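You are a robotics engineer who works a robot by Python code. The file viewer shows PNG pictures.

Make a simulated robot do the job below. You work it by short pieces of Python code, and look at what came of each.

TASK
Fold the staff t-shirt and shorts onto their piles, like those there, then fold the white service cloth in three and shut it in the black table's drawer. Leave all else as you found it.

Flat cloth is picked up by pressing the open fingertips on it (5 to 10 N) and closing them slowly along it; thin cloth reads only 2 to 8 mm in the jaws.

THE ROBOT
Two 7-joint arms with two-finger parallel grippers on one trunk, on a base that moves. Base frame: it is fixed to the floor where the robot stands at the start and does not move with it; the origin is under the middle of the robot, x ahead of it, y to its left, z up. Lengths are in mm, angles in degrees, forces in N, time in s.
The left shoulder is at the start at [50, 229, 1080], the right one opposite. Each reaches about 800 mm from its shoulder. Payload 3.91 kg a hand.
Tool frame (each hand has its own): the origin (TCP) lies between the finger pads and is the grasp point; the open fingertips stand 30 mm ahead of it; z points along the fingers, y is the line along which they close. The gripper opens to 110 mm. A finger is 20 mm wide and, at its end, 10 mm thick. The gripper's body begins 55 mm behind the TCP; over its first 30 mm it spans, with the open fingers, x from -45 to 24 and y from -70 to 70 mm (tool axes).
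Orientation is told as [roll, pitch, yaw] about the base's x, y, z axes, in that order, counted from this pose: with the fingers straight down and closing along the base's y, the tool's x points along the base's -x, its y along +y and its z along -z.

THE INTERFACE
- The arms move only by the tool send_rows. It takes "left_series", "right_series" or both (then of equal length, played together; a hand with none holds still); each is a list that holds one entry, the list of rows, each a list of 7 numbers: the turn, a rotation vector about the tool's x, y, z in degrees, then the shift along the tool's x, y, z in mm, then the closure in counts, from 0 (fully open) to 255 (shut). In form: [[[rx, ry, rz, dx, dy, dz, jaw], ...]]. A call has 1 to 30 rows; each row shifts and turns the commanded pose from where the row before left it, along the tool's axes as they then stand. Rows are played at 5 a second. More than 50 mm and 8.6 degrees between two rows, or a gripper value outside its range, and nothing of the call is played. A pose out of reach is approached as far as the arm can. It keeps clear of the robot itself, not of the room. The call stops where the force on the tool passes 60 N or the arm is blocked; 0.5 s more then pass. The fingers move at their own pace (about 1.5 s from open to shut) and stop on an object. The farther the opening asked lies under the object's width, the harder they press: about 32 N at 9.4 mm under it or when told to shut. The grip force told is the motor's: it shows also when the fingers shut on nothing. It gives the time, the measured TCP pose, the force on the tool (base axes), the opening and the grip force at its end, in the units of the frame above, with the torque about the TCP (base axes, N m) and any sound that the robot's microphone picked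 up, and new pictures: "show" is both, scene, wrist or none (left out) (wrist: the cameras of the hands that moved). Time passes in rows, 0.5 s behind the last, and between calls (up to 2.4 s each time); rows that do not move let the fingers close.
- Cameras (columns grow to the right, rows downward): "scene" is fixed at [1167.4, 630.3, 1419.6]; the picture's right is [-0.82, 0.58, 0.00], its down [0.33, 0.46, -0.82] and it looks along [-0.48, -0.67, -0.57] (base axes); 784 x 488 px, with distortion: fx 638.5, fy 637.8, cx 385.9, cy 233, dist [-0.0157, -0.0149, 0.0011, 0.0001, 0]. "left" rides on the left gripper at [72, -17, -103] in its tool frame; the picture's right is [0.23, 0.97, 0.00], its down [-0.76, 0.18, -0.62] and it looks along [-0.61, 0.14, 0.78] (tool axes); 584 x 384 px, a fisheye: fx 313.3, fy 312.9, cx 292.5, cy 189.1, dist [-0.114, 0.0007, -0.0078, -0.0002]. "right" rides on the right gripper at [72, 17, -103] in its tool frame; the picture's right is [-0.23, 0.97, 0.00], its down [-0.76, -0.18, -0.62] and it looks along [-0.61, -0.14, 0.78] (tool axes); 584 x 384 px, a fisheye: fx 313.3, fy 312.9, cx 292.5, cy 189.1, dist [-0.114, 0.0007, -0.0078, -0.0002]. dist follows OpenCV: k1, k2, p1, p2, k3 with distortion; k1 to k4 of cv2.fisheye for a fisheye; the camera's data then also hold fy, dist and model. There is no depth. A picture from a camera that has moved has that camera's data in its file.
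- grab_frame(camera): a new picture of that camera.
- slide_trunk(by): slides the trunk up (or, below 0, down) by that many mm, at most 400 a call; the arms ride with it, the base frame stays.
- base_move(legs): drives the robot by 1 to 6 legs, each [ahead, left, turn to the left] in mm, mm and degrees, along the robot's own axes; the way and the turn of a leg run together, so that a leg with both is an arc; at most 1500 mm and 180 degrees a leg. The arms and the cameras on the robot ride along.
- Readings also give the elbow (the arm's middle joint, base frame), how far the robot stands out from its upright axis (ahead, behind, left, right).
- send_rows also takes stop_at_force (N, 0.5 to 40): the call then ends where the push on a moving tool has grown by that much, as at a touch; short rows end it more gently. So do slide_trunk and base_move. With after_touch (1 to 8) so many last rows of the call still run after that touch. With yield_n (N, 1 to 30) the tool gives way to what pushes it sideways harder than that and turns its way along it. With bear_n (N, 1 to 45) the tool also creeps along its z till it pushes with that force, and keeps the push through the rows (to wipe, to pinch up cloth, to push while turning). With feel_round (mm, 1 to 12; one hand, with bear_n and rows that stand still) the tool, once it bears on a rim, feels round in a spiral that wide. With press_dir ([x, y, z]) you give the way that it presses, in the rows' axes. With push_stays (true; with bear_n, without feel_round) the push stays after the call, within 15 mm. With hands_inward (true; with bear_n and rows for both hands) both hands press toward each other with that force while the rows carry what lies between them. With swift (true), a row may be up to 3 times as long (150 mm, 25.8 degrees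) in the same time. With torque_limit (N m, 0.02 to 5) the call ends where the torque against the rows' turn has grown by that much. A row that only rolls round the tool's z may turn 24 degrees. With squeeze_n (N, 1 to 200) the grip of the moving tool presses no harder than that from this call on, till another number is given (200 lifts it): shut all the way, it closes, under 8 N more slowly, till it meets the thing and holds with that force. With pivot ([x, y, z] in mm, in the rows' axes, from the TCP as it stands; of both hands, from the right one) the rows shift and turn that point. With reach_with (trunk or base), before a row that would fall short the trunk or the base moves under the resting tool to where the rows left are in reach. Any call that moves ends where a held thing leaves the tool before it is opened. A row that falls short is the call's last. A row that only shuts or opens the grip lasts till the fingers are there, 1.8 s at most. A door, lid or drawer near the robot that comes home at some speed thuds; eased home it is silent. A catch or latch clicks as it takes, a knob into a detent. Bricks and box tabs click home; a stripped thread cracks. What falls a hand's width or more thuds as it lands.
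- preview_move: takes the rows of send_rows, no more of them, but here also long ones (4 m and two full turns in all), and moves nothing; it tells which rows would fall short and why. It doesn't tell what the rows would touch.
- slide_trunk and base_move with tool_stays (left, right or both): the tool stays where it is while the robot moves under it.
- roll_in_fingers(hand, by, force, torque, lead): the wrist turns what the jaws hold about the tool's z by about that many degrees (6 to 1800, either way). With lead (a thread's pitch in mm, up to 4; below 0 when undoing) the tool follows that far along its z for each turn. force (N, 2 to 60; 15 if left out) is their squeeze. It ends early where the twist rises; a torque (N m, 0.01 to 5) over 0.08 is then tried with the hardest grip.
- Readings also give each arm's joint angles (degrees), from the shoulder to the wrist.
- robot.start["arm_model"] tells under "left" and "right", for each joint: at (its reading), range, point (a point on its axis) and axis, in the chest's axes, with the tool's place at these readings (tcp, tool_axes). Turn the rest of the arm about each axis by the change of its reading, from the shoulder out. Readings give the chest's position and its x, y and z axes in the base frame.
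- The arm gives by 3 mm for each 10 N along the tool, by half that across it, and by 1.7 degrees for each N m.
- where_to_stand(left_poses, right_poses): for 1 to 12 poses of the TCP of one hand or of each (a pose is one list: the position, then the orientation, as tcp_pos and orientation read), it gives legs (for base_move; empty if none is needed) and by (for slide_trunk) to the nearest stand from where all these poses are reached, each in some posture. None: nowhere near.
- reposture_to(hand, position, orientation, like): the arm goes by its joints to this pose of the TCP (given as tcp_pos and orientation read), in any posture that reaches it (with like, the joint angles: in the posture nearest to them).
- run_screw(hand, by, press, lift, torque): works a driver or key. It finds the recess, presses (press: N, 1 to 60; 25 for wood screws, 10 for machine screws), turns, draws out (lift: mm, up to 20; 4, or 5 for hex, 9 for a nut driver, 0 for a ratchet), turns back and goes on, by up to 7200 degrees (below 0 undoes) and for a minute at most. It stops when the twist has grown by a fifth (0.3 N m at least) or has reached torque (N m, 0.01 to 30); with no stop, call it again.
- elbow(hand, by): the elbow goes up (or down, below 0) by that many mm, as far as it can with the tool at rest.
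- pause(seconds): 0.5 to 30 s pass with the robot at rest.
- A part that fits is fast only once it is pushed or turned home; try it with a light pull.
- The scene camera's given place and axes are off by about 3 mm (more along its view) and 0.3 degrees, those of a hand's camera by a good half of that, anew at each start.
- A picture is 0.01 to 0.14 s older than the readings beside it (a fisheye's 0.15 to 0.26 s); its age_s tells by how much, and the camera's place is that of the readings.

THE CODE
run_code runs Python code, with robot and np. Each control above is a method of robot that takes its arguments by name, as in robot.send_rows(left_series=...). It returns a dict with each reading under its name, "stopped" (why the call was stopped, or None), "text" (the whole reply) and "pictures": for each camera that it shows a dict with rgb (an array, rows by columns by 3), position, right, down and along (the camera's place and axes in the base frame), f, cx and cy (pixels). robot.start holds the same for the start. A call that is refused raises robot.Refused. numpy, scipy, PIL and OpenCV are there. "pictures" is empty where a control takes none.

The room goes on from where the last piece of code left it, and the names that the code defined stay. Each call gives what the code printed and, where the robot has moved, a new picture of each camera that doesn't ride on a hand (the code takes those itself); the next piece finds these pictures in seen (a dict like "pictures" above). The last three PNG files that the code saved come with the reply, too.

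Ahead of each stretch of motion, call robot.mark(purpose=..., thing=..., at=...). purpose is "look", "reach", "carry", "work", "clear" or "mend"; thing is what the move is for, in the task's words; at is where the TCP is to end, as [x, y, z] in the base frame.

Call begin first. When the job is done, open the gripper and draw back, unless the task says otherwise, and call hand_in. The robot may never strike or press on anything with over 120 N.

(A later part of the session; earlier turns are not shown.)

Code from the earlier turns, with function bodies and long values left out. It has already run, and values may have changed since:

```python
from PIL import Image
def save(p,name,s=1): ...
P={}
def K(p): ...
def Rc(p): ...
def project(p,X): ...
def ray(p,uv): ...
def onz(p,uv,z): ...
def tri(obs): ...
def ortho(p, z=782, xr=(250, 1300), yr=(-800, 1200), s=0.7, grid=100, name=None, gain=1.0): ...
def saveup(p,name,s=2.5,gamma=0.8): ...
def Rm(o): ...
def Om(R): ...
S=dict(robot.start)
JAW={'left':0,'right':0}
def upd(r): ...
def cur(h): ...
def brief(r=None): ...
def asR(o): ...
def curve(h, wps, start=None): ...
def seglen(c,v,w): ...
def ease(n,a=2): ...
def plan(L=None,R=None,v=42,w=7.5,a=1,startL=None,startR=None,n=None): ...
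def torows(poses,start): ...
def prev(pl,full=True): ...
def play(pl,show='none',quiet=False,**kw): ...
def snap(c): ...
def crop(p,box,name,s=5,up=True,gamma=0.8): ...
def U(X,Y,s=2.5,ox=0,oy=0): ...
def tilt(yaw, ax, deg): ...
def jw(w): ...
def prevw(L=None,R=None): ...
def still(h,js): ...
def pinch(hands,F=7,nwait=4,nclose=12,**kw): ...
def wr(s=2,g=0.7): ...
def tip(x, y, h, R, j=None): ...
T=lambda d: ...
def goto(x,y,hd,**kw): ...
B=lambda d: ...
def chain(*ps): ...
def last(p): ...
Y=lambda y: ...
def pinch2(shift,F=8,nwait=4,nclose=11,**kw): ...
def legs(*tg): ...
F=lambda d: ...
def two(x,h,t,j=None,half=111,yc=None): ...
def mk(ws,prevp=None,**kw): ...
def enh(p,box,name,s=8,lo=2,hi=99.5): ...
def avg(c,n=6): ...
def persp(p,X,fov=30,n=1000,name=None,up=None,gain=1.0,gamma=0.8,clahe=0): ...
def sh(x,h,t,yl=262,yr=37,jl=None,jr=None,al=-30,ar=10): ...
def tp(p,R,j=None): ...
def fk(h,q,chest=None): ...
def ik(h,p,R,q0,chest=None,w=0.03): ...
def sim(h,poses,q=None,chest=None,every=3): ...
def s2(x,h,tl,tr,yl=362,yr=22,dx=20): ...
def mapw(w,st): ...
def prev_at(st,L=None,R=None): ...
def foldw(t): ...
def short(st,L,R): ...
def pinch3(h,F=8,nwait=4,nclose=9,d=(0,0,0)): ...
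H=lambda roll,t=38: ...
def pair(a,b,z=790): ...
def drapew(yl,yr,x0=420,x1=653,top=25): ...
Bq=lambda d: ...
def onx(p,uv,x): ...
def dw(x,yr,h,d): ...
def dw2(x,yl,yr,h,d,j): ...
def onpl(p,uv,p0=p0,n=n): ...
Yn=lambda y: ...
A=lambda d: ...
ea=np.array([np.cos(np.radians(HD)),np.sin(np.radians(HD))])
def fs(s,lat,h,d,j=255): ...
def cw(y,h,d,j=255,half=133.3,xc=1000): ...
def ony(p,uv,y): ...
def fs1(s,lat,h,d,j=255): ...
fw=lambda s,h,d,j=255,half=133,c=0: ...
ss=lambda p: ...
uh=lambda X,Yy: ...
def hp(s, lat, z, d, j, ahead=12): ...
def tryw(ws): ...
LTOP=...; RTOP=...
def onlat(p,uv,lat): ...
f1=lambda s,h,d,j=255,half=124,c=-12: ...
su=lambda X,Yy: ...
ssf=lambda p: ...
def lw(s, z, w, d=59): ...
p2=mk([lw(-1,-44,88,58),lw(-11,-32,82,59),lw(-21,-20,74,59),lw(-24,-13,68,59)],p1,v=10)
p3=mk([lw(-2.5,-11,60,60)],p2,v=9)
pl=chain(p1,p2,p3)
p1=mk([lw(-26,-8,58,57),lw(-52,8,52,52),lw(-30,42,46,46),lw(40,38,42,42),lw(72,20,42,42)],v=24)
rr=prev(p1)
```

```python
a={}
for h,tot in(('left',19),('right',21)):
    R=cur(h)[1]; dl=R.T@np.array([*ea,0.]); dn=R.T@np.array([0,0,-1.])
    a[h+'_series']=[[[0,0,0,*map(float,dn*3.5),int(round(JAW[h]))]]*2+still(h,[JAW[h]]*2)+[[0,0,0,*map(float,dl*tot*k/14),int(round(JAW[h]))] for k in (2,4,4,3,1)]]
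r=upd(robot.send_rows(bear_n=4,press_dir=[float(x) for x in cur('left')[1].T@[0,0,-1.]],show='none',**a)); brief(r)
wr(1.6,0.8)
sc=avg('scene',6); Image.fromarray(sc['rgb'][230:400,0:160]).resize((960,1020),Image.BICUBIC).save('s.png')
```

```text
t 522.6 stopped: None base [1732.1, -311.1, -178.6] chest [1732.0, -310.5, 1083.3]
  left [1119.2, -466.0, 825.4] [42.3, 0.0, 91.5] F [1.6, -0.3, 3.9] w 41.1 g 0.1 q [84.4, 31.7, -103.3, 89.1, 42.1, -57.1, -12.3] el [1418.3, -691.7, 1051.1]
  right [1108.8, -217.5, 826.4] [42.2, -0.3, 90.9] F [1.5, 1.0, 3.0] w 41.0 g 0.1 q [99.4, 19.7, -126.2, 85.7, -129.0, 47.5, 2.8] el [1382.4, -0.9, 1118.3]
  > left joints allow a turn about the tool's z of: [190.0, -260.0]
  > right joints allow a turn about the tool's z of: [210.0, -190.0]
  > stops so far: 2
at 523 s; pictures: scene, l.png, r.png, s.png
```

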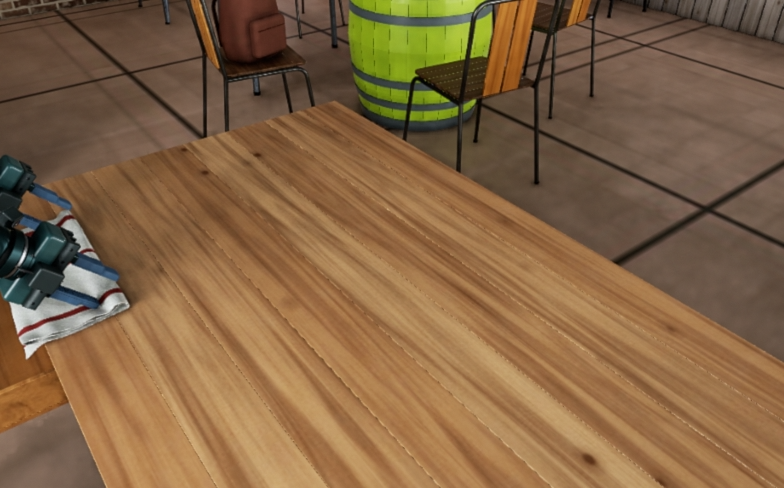

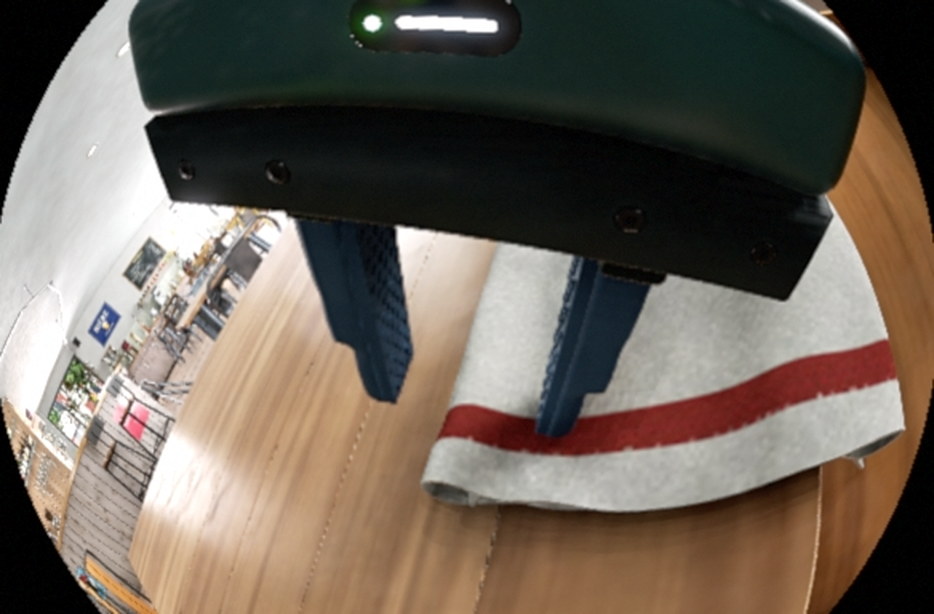

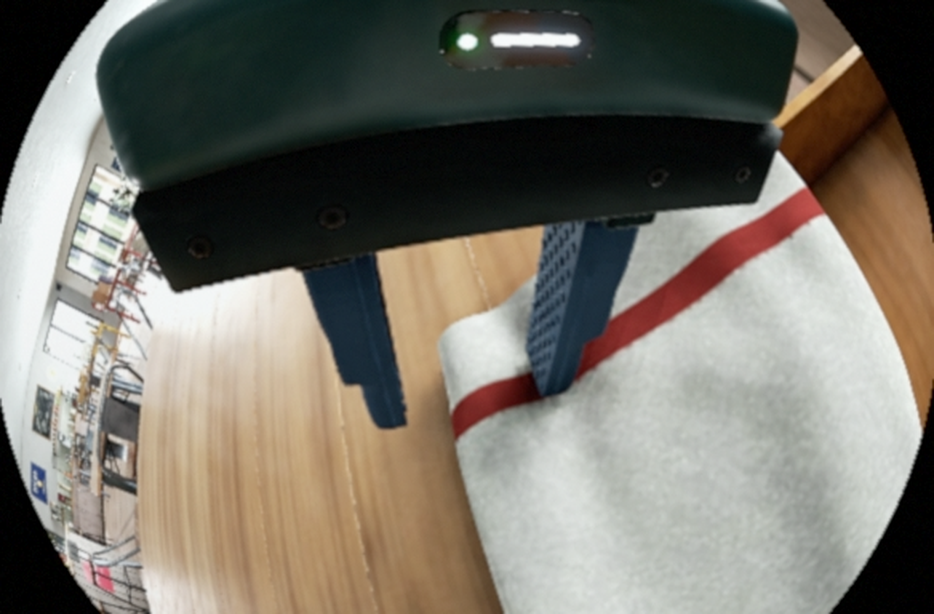

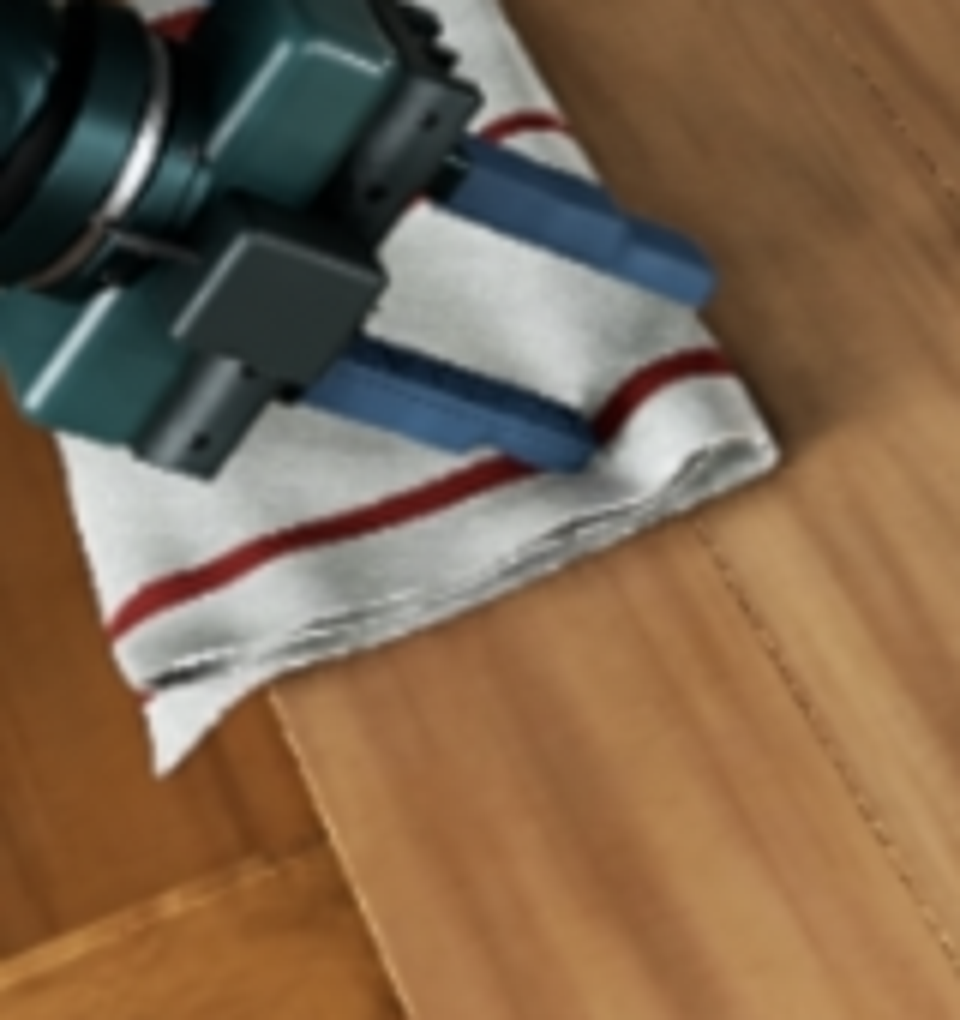

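```python
l=P['left']; r_=P['right']; sc=P['scene']
print('scene: P',ssf(onlat(sc,su(160,778),-171)),'fold',ssf(onlat(sc,su(138,688),-171)),'edge',ssf(onlat(sc,su(272,688),-171)))
for lat in (142,146,150): print(lat,'L P',ssf(onlat(l,U(861,467,1.6),lat)),'fold',ssf(onlat(l,U(903,430,1.6),lat)))
for z in (770,780,790): print(z,'L P',ssf(onz(l,U(861,467,1.6),z)),'fold',ssf(onz(l,U(903,430,1.6),z)),'R fold',ssf(onz(r_,U(817,200,1.6),z)))
print('edge',ssf(onz(l,U(820,480,1.6),780)))
```

```text
scene: P (-16.5, -171.0, -15.1) fold (-13.1, -171.0, 12.1) edge (12.3, -171.0, -2.7)
142 L P (-9.1, 142.0, -23.2) fold (-24.3, 142.0, -9.1)
146 L P (-7.9, 146.0, -10.4) fold (-21.6, 146.0, 2.4)
150 L P (-6.6, 150.0, 2.5) fold (-18.9, 150.0, 13.8)
770 L P (-7.8, 146.1, -10.0) fold (-24.5, 141.7, -10.0) R fold (-19.8, -137.0, -10.0)
780 L P (-6.8, 149.2, 0.0) fold (-22.2, 145.2, 0.0) R fold (-16.1, -131.8, 0.0)
790 L P (-5.9, 152.3, 10.0) fold (-19.8, 148.7, 10.0) R fold (-12.3, -126.7, 10.0)
edge (5.7, 148.4, 0.0)
at 523 s; pictures: none, as the robot has not moved
```

```python
R=cur('left')[1]; dl=R.T@np.array([*(-ea),0.])
r=upd(robot.send_rows(bear_n=4,press_dir=[float(x) for x in R.T@[0,0,-1.]],show='none',left_series=[[[0,0,0,*map(float,dl*k),int(round(JAW['left']))] for k in (2.5,2.5,1.5)]]))
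p1=mk([lw(78,30,42,42),lw(10,42,48,46),lw(-50,20,58,52),lw(-52,-20,72,55),lw(-24,-38,80,57),lw(-0.5,-39,80,58)],v=26)
p2=mk([lw(-0.5,-22,66,59),lw(-0.5,-5,44,60)],p1,v=9)
pl=chain(p1,p2); print([len(p['left']) for p in (p1,p2)])
rr=prev(pl)
if 'every row' in rr['text']:
    robot.mark(purpose='reach',thing='white service cloth (overhanging edge)',at=[1221,-464,809])
    play(pl); wr(1.6,0.8)
    sc=avg('scene',6); Image.fromarray(sc['rgb'][230:400,0:160]).resize((960,1020),Image.BICUBIC).save('s.png')
```

```text
[11, 4]
every row is in reach
t 527.3 stopped: None base [1732.1, -311.2, -178.6] chest [1731.3, -310.7, 1082.9]
  left [1222.2, -466.4, 807.0] [59.3, 0.0, 91.5] F [-0.5, -1.7, 0.1] w 44.4 g 0.1 q [76.1, 40.3, -109.7, 115.6, 3.8, -72.8, 13.8] el [1451.8, -731.0, 1016.6]
  right [1213.2, -215.6, 804.4] [59.9, 0.0, 91.7] F [0.1, 0.7, -0.1] w 43.7 g 0.1 q [104.7, 12.4, -145.9, 112.4, -163.6, 69.1, 51.0] el [1375.8, -34.2, 1144.3]
  > left joints allow a turn about the tool's z of: [220.0, -240.0]
  > right joints allow a turn about the tool's z of: [120.0, -220.0]
  > stops so far: 2
at 527 s; pictures: scene, l.png, r.png, s.png
```

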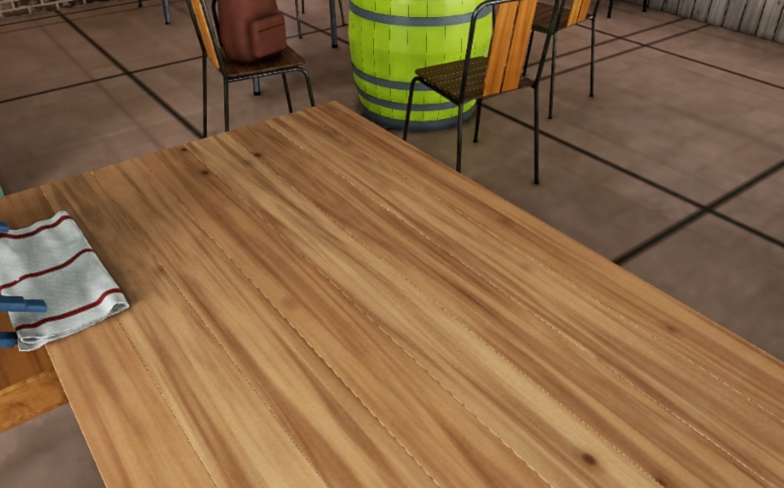

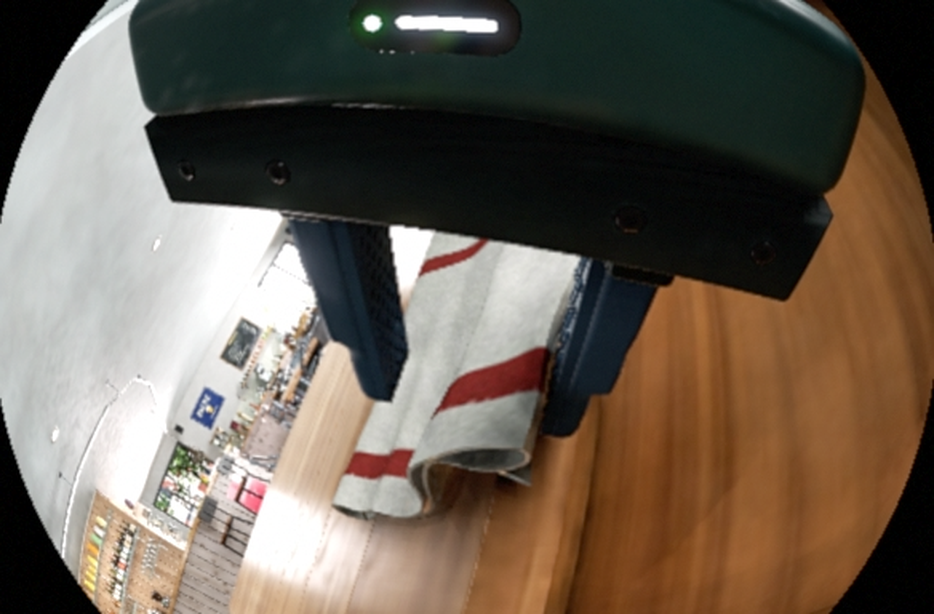

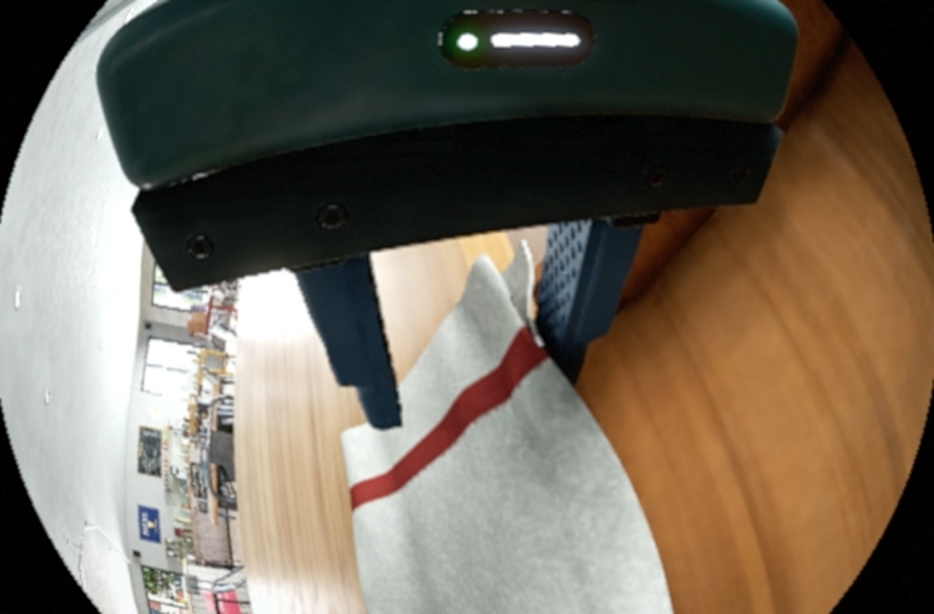

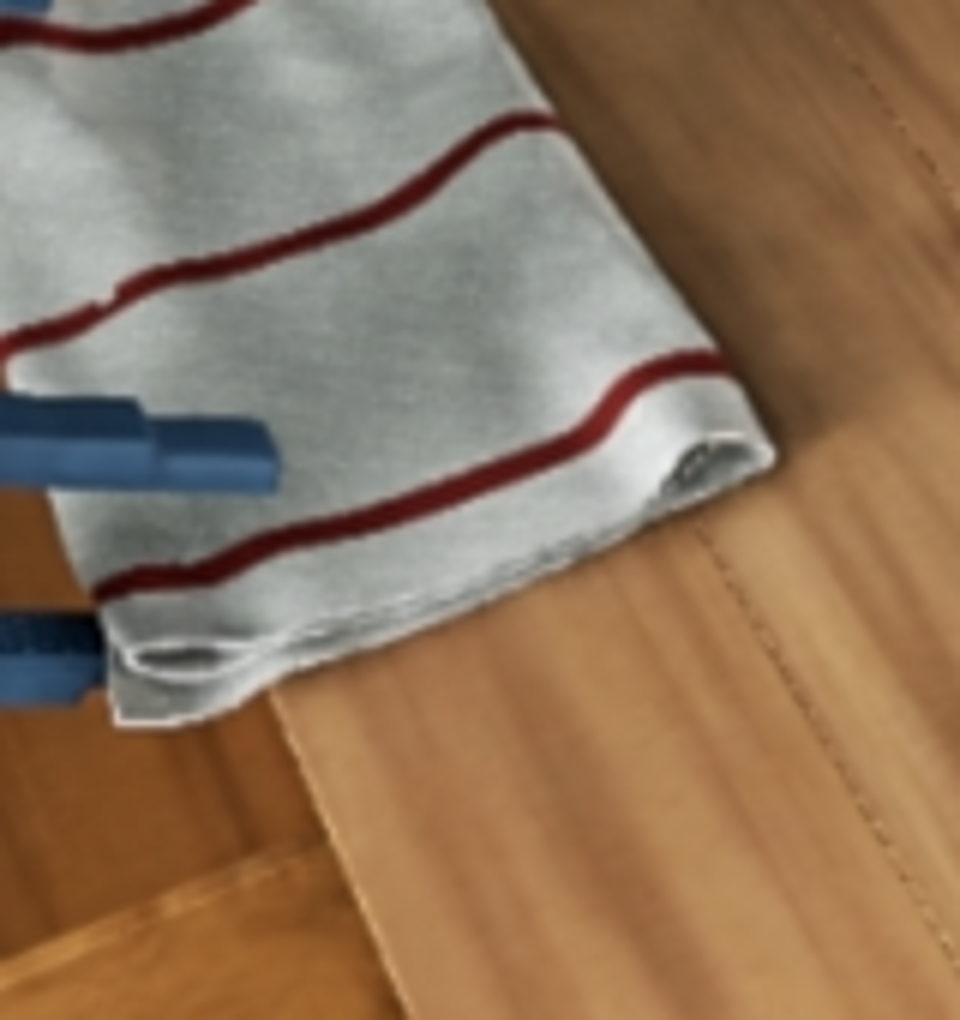

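```python
l=avg('left',16)
a=l['rgb'][::-1,::-1][205:335,250:380]
Image.fromarray((255*(a/255.)**0.6).astype(np.uint8)).resize((1040,1040),Image.BICUBIC).save('l.png')
for h in('left','right'):
    R=cur(h)[1]; t=np.array(S[h+'_tcp_pos'])+30*R[:,2]; n=R[:,1]*np.sign(R[2,1])
    print(h,'lower tip',ssf(t-n*S[h+'_gripper_width']/2))
for lat in (142,146,150): print(lat,'L P',ssf(onlat(l,U(530,485,1.6),lat)),'fold',ssf(onlat(l,U(529,458,1.6),lat)))
```

```text
left lower tip (-2.8, 113.9, -7.4)
right lower tip (0.2, -137.0, -9.5)
142 L P (-7.5, 142.0, -5.7) fold (-22.9, 142.0, 6.5)
146 L P (-17.0, 146.0, 0.7) fold (-31.0, 146.0, 11.8)
150 L P (-26.5, 150.0, 7.0) fold (-39.1, 150.0, 17.1)
at 527 s; pictures: l.png
```

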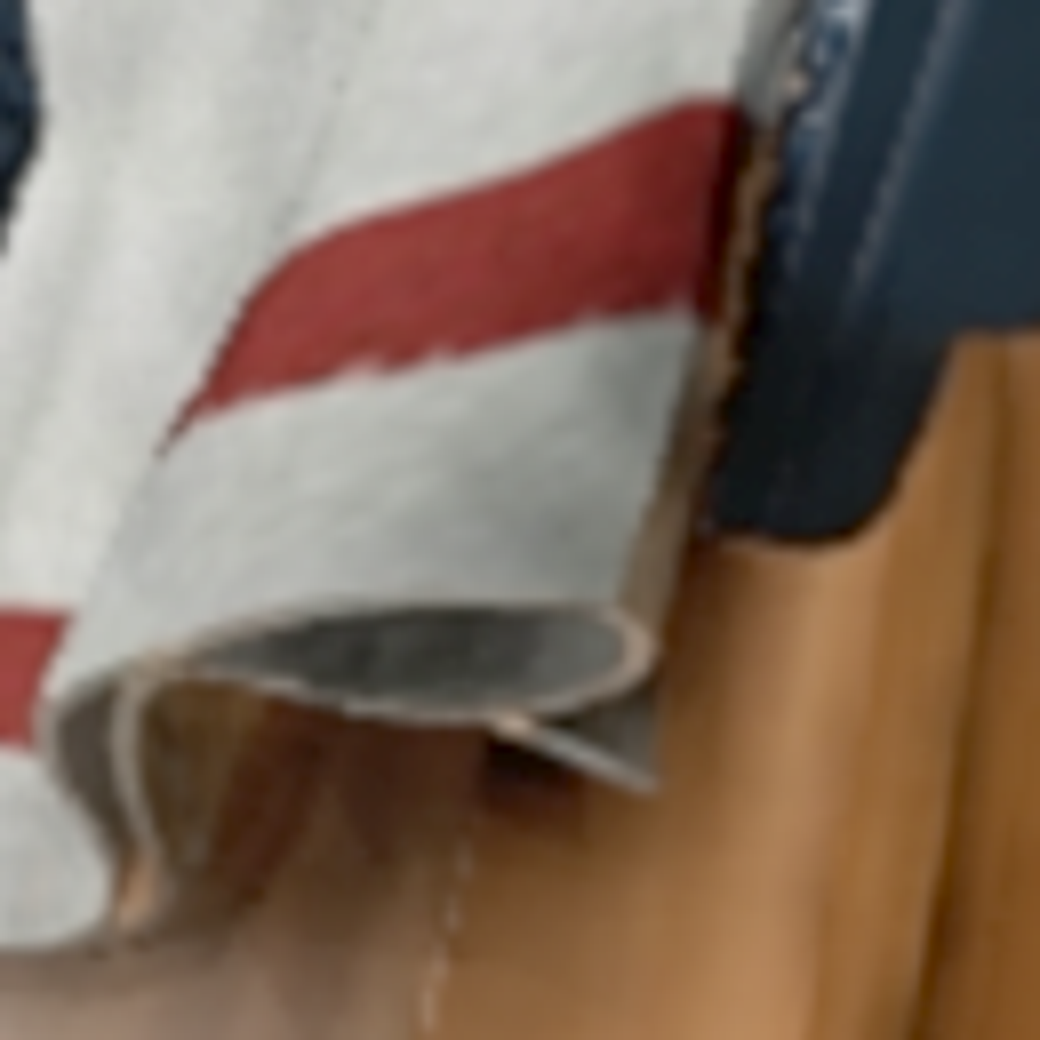

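```python
def lw2(s,z,w,d,j):
    n=np.array([np.cos(np.radians(d)),np.sin(np.radians(d))]); C=np.array([s,z])+n*w/2
    return f1(C[0],C[1],d,j)
ws=[lw2(0,-3,34,60,jw(33)),lw2(0,-2,24,60,jw(22)),lw2(0,-1,15,60,jw(12)),lw2(0,0,9,60,jw(3)),lw2(0,0.5,5,60,255),lw2(0,0.5,5,60,255),lw2(0,0.5,5,60,255)]
pl={'left':[w[0] for w in ws],'right':[w[1] for w in ws]}
robot.mark(purpose='reach',thing='white service cloth (overhanging edge)',at=[1228,-464,798])
play(pl); wr(1.6,0.8)
sc=avg('scene',6); Image.fromarray(sc['rgb'][230:400,0:160]).resize((960,1020),Image.BICUBIC).save('s.png')
```

```text
t 529.0 stopped: None base [1732.1, -311.1, -178.6] chest [1732.5, -310.5, 1082.6]
  left [1229.9, -464.0, 798.9] [60.3, -0.1, 91.6] F [-1.1, -0.5, 1.0] w 7.4 g 28.8 q [74.3, 39.8, -110.4, 115.8, 0.6, -74.0, 15.5] el [1451.6, -729.9, 1007.3]
  right [1223.4, -217.8, 799.8] [60.3, 0.3, 91.5] F [-0.3, -0.5, 1.4] w 2.8 g 31.9 q [104.0, 11.3, -146.7, 113.5, -164.2, 71.4, 53.2] el [1372.8, -40.5, 1139.7]
  > left joints allow a turn about the tool's z of: [220.0, -240.0]
  > right joints allow a turn about the tool's z of: [120.0, -220.0]
  > stops so far: 2
at 529 s; pictures: scene, l.png, r.png, s.png
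```

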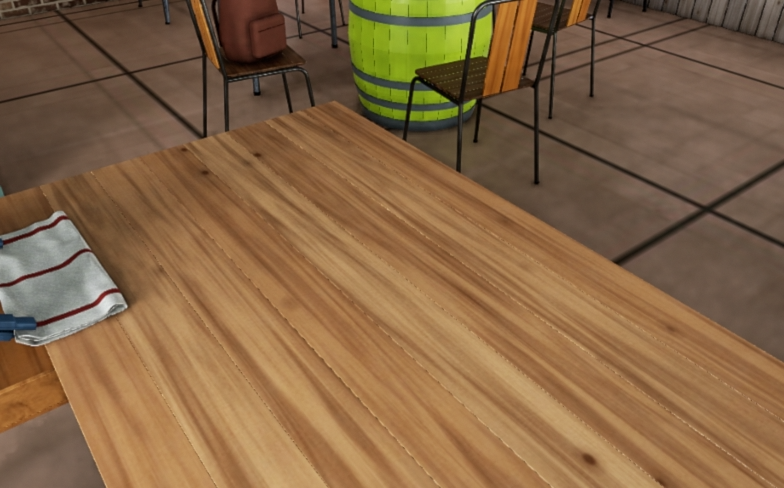

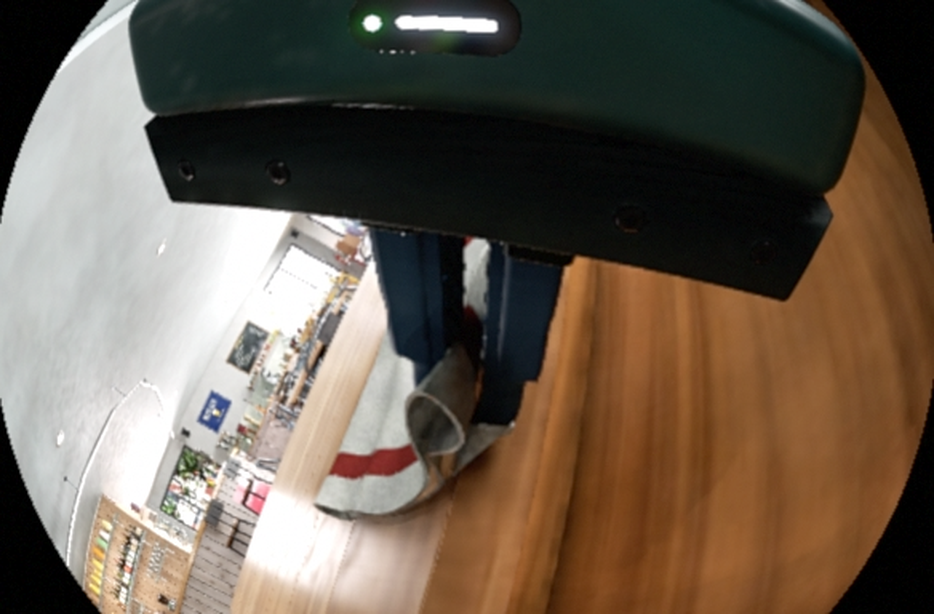

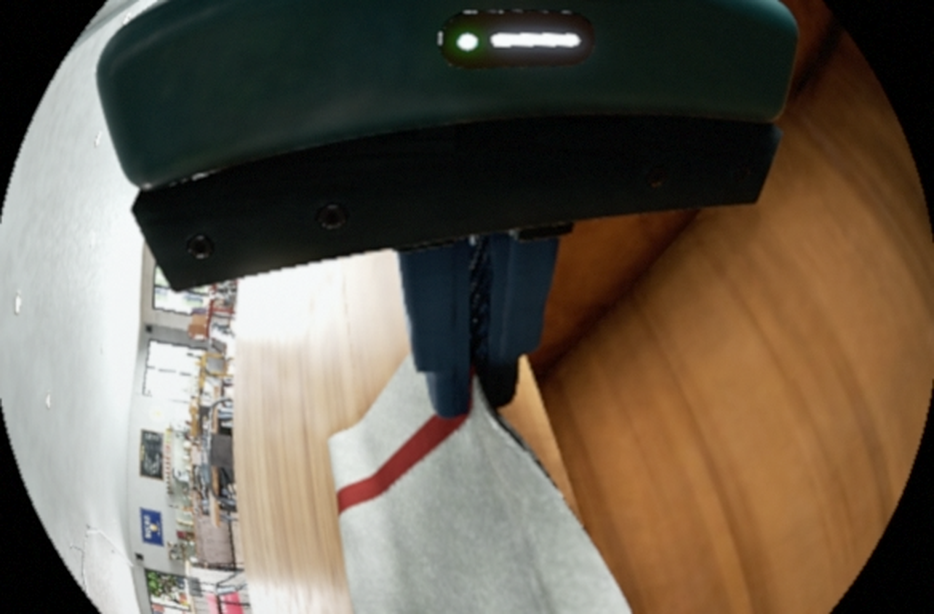

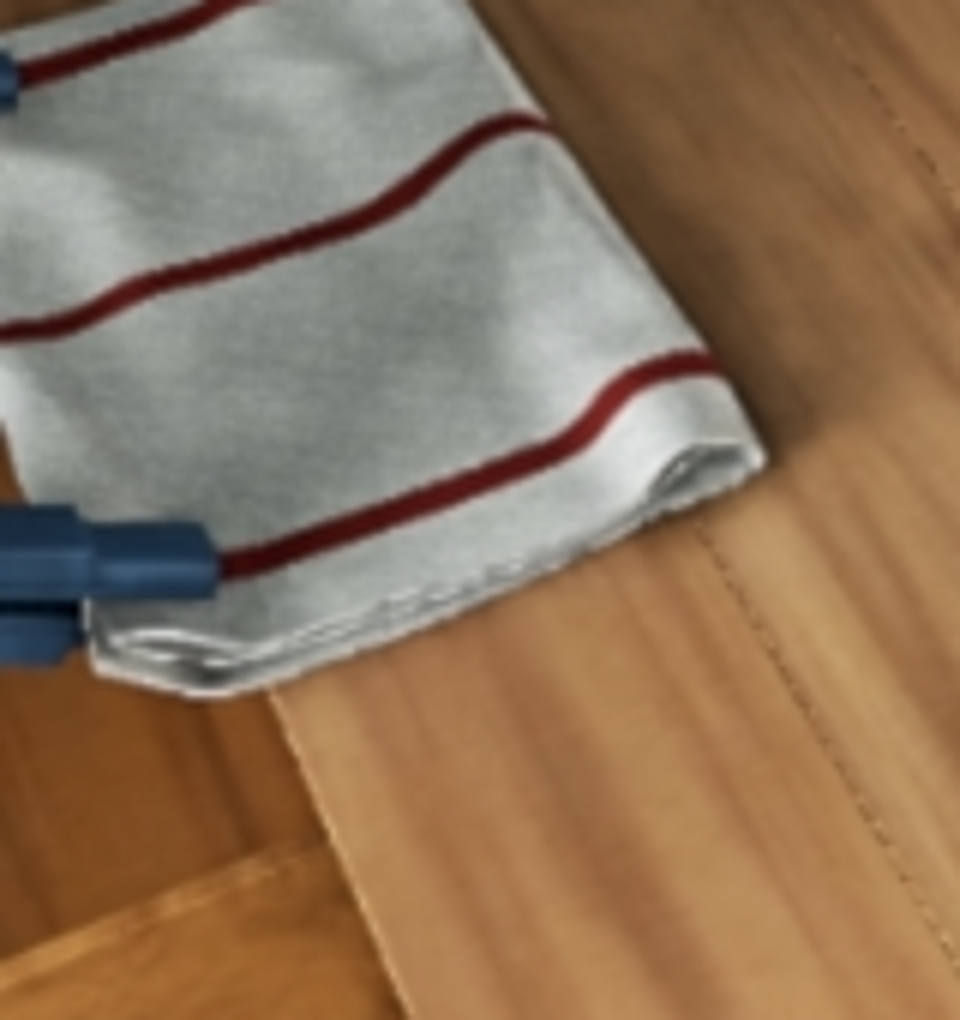

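```python
l=avg('left',12)
a=l['rgb'][::-1,::-1][205:335,230:360]
Image.fromarray((255*(a/255.)**0.6).astype(np.uint8)).resize((780,780),Image.BICUBIC).save('w.png')
pl=mk([f1(0,20,57),f1(2,52,48)],v=16)
rr=prev(pl)
if 'every row' in rr['text']:
    robot.mark(purpose='carry',thing='white service cloth (folded)',at=[1225,-464,852])
    play(pl)
    l=avg('left',8); a=l['rgb'][::-1,::-1][180:384,190:420]
    Image.fromarray((255*(a/255.)**0.7).astype(np.uint8)).resize((1150,1020),Image.BICUBIC).save('l.png')
    sc=avg('scene',6); Image.fromarray(sc['rgb'][190:380,0:160]).resize((800,950),Image.BICUBIC).save('s.png')
```

```text
every row is in reach
t 530.5 stopped: None base [1732.1, -311.1, -178.6] chest [1732.3, -310.4, 1082.6]
  left [1225.8, -464.0, 852.2] [48.0, -0.1, 91.5] F [-0.3, 1.4, 0.2] w 3.3 g 31.8 q [84.9, 41.7, -104.7, 118.4, 28.1, -72.4, 3.2] el [1450.0, -739.0, 1056.2]
  right [1218.5, -217.1, 851.7] [48.0, 0.3, 91.6] F [-0.3, -0.4, 0.6] w 2.9 g 32.4 q [108.2, 24.5, -131.7, 116.0, -145.0, 62.5, 27.1] el [1394.1, 25.0, 1159.1]
  > left joints allow a turn about the tool's z of: [210.0, -250.0]
  > right joints allow a turn about the tool's z of: [190.0, -210.0]
  > stops so far: 2
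at 531 s; pictures: scene, w.png, l.png, s.png
```

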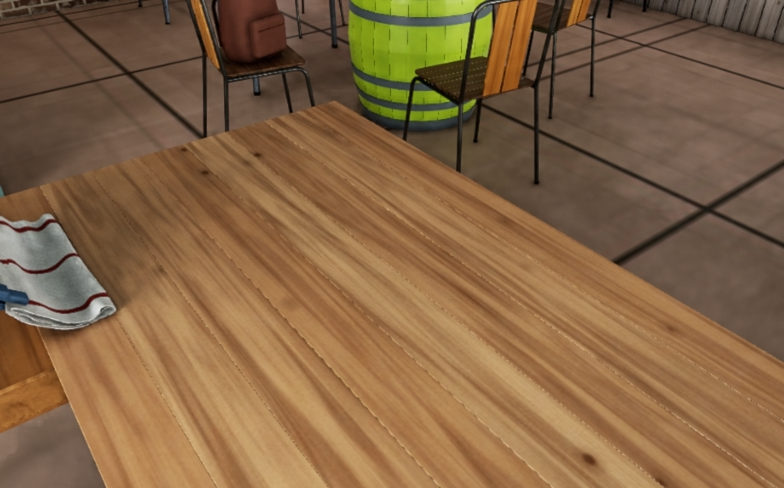

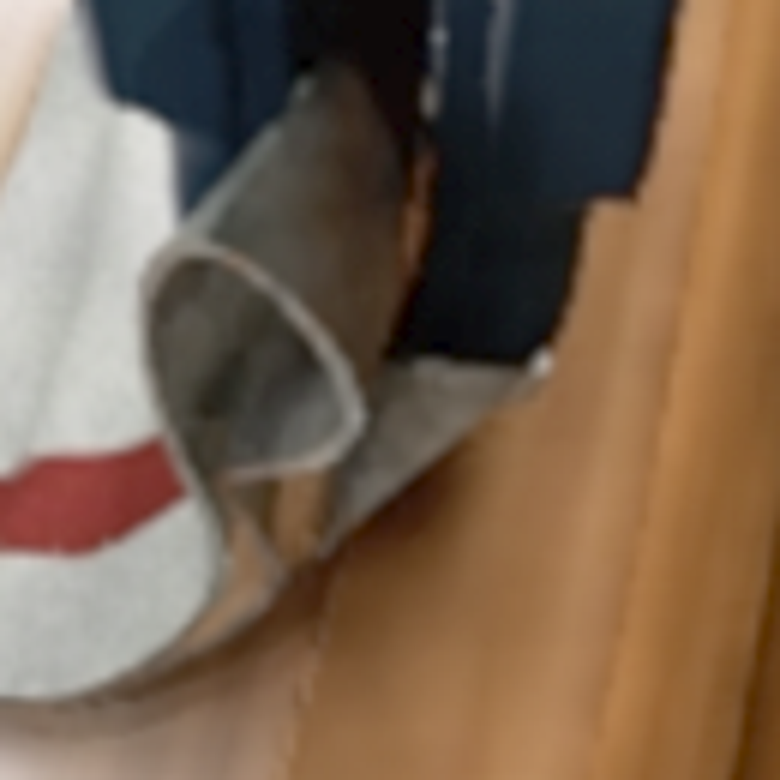

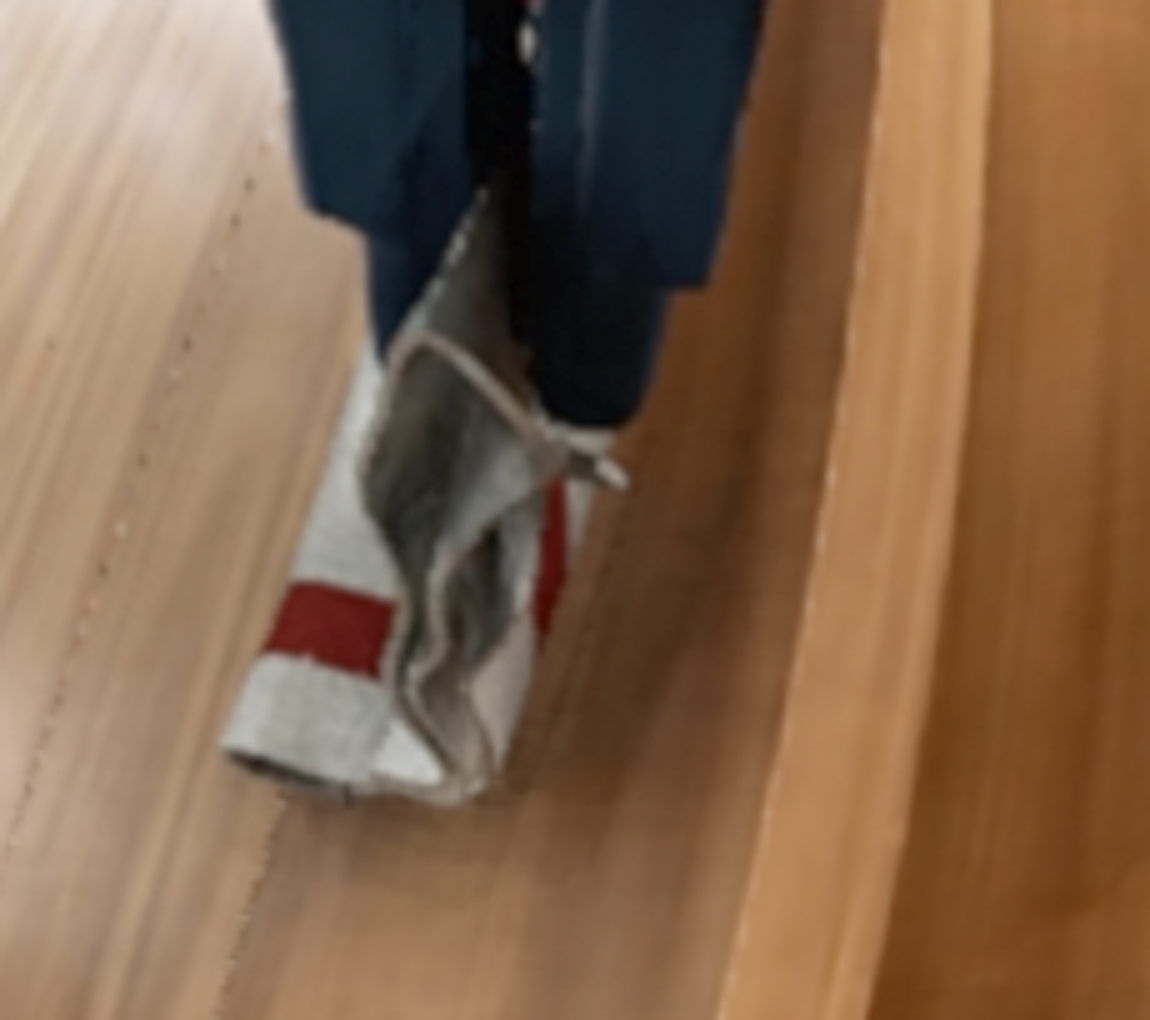

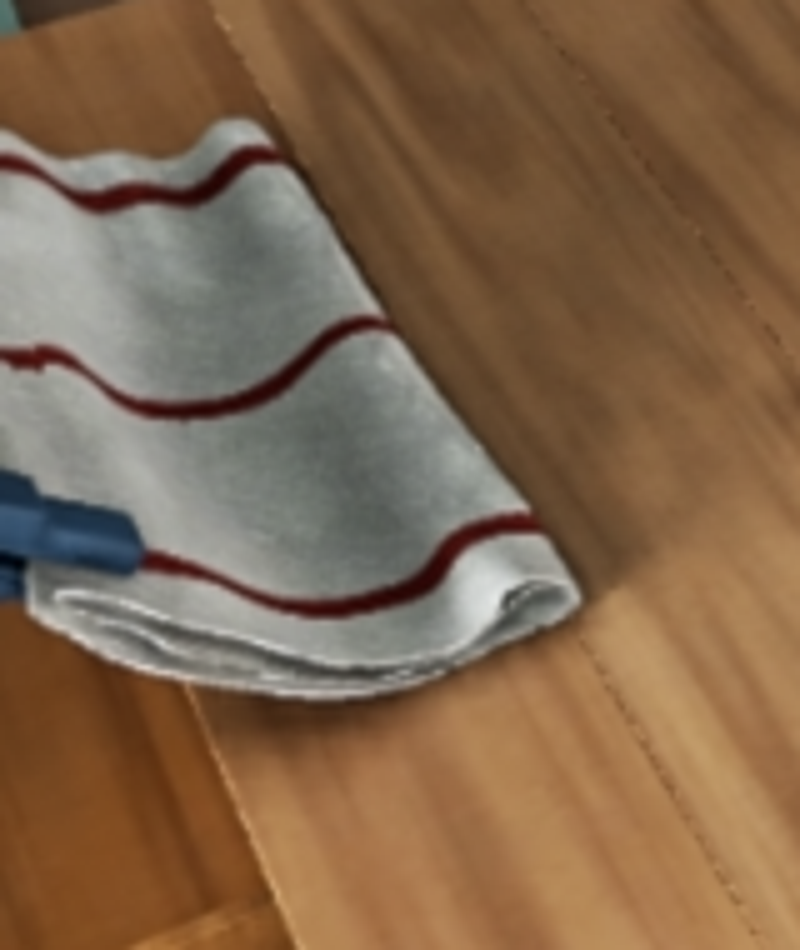

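```python
f1=lambda s,h,d,j=255,half=123.5,c=-12:(fs1(s,c+half,h,d,j),fs1(s,c-half,h,d,j))
pl=mk([f1(8,105,35),f1(-8,146,24,c=-6),f1(-42,140,18,c=1),f1(-46,75,15,c=1)],v=22)
print(len(pl['left']))
rr=prev(pl)
if 'every row' in rr['text']:
    robot.mark(purpose='carry',thing='white service cloth (folded)',at=[1259,-476,884])
    play(pl); wr(1.6,0.75)
    sc=avg('scene',6); Image.fromarray(sc['rgb'][190:440,0:160]).resize((640,1000),Image.BICUBIC).save('s.png')
```

```text
11
every row is in reach
t 533.7 stopped: None base [1732.1, -311.1, -178.6] chest [1731.2, -311.2, 1084.1]
  left [1257.7, -476.5, 884.9] [14.9, 0.2, 91.6] F [-1.0, -0.5, 0.0] w 3.3 g 32.3 q [93.3, 41.7, -97.0, 109.0, 76.7, -79.2, -20.8] el [1444.7, -737.8, 1097.9]
  right [1251.7, -229.4, 883.9] [15.1, -0.3, 91.6] F [0.1, -0.5, -1.2] w 2.9 g 31.6 q [112.9, 25.4, -120.9, 105.3, -90.3, 61.9, -12.2] el [1404.6, 25.0, 1184.3]
  > left joints allow a turn about the tool's z of: [150.0, -200.0]
  > right joints allow a turn about the tool's z of: [180.0, -160.0]
  > stops so far: 2
at 534 s; pictures: scene, l.png, r.png, s.png
```

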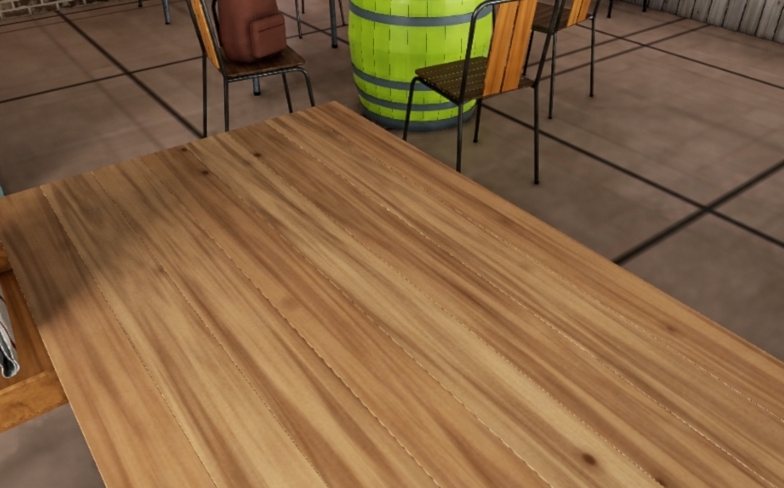

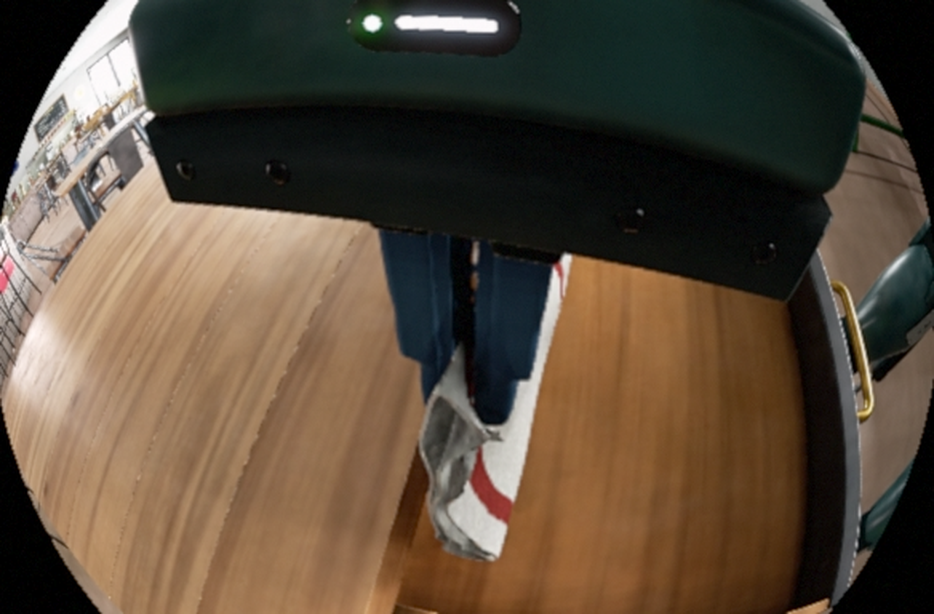

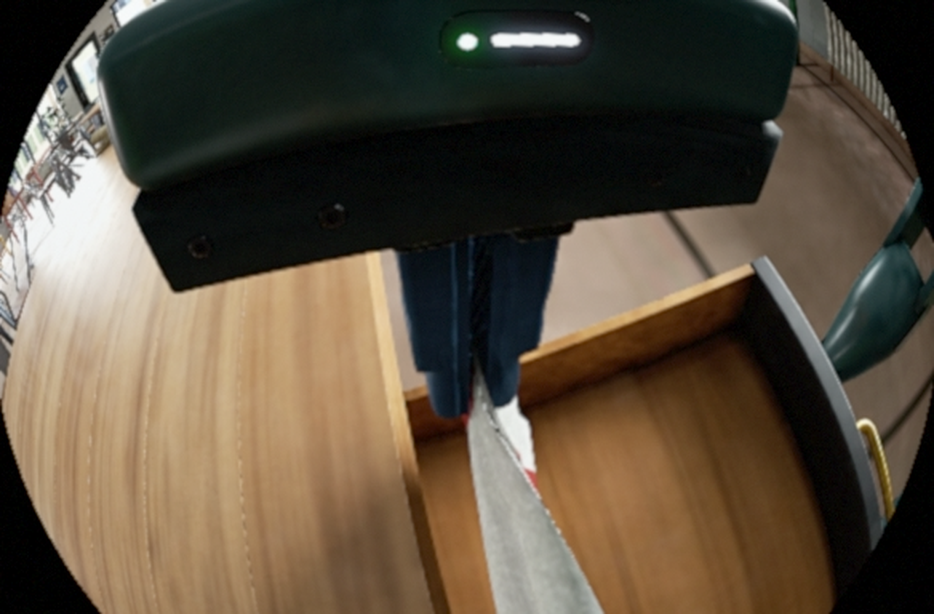

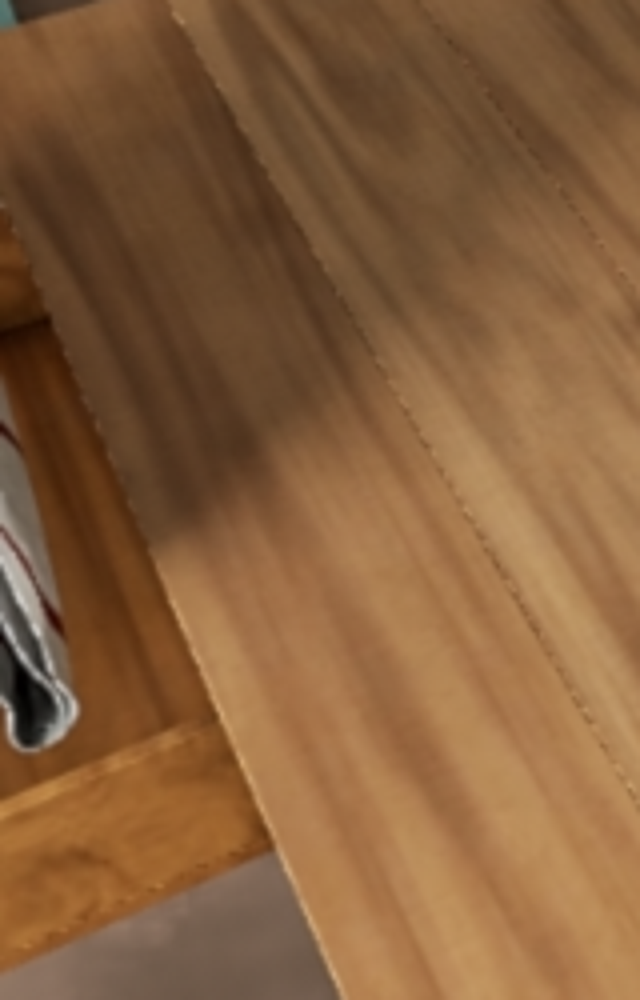

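```python
sc=P['scene']; l=P['left']; r_=P['right']
print('bottom right',ssf(onlat(sc,(32/4-.5,190+750/4-.5),-160)),'(scene s is 10 too large)')
print('bottom left',ssf(onlat(l,U(490,558,1.6),158)))
X,e=tri([(r_,U(738,328,1.6)),(RTOP,U(859,278,1.6)),(LTOP,U(872,236,1.6))]); print('floor corner',ssf(X),e)
print('wall foot',[ssf(onlat(r_,U(*uv,1.6),-190)) for uv in [(440,437),(600,378),(738,328)]])
print('wall top',[ssf(onlat(r_,U(*uv,1.6),-190)) for uv in [(410,400),(600,336),(757,277)]])
print('left wall',ssf(onz(l,U(410,609,1.6),743)),ssf(onz(l,U(845,606,1.6),743)))
print('scene left wall foot',ssf(onz(sc,(25/4-.5,190+325/4-.5),682)))
```

```text
bottom right (-47.2, -160.0, -41.3) (scene s is 10 too large)
bottom left (-38.7, 158.0, -21.5)
floor corner (-228.2, -191.0, -105.1) [1.3, 2.5, 1.5]
wall foot [(2.8, -190.0, -93.2), (-110.3, -190.0, -87.3), (-226.2, -190.0, -100.1)]
wall top [(1.8, -190.0, -32.8), (-111.5, -190.0, -34.9), (-228.6, -190.0, -40.1)]
left wall (-1.6, 192.3, -37.0) (-250.7, 202.5, -37.0)
scene left wall foot (0.8, 201.6, -98.0)
at 534 s; pictures: none, as the robot has not moved
```

```python
f1=lambda s,h,d,j=255,half=123.5,c=1:(fs1(s,c+half,h,d,j),fs1(s,c-half,h,d,j))
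pl=mk([f1(-36,48,15),f1(-42,24,15),f1(-100,-35,17),f1(-143,-75,16),f1(-160,-84,15)],v=16)
print(len(pl['left']))
rr=prev(pl)
if 'every row' in rr['text']:
    robot.mark(purpose='carry',thing='white service cloth (into the drawer)',at=[1373,-473,725])
    play(pl); wr(1.6,0.7)
    sc=avg('scene',6); Image.fromarray(sc['rgb'][230:440,0:120]).resize((600,1050),Image.BICUBIC).save('s.png')
```

```text
15
every row is in reach
t 537.9 stopped: None base [1732.1, -311.1, -178.6] chest [1730.1, -311.8, 1081.6]
  left [1371.8, -471.5, 725.4] [15.2, 0.0, 91.5] F [-0.3, 0.1, 0.0] w 3.3 g 32.4 q [74.9, 44.0, -110.4, 123.3, 46.7, -70.9, 1.0] el [1467.4, -749.9, 1014.0]
  right [1367.1, -225.1, 726.2] [14.9, 0.1, 91.1] F [-0.5, 0.4, 0.9] w 2.9 g 32.0 q [90.3, 25.1, -126.6, 119.4, -126.4, 62.3, 18.4] el [1386.4, 27.2, 1073.6]
  > left joints allow a turn about the tool's z of: [200.0, -250.0]
  > right joints allow a turn about the tool's z of: [210.0, -200.0]
  > stops so far: 2
at 538 s; pictures: scene, l.png, r.png, s.png
```

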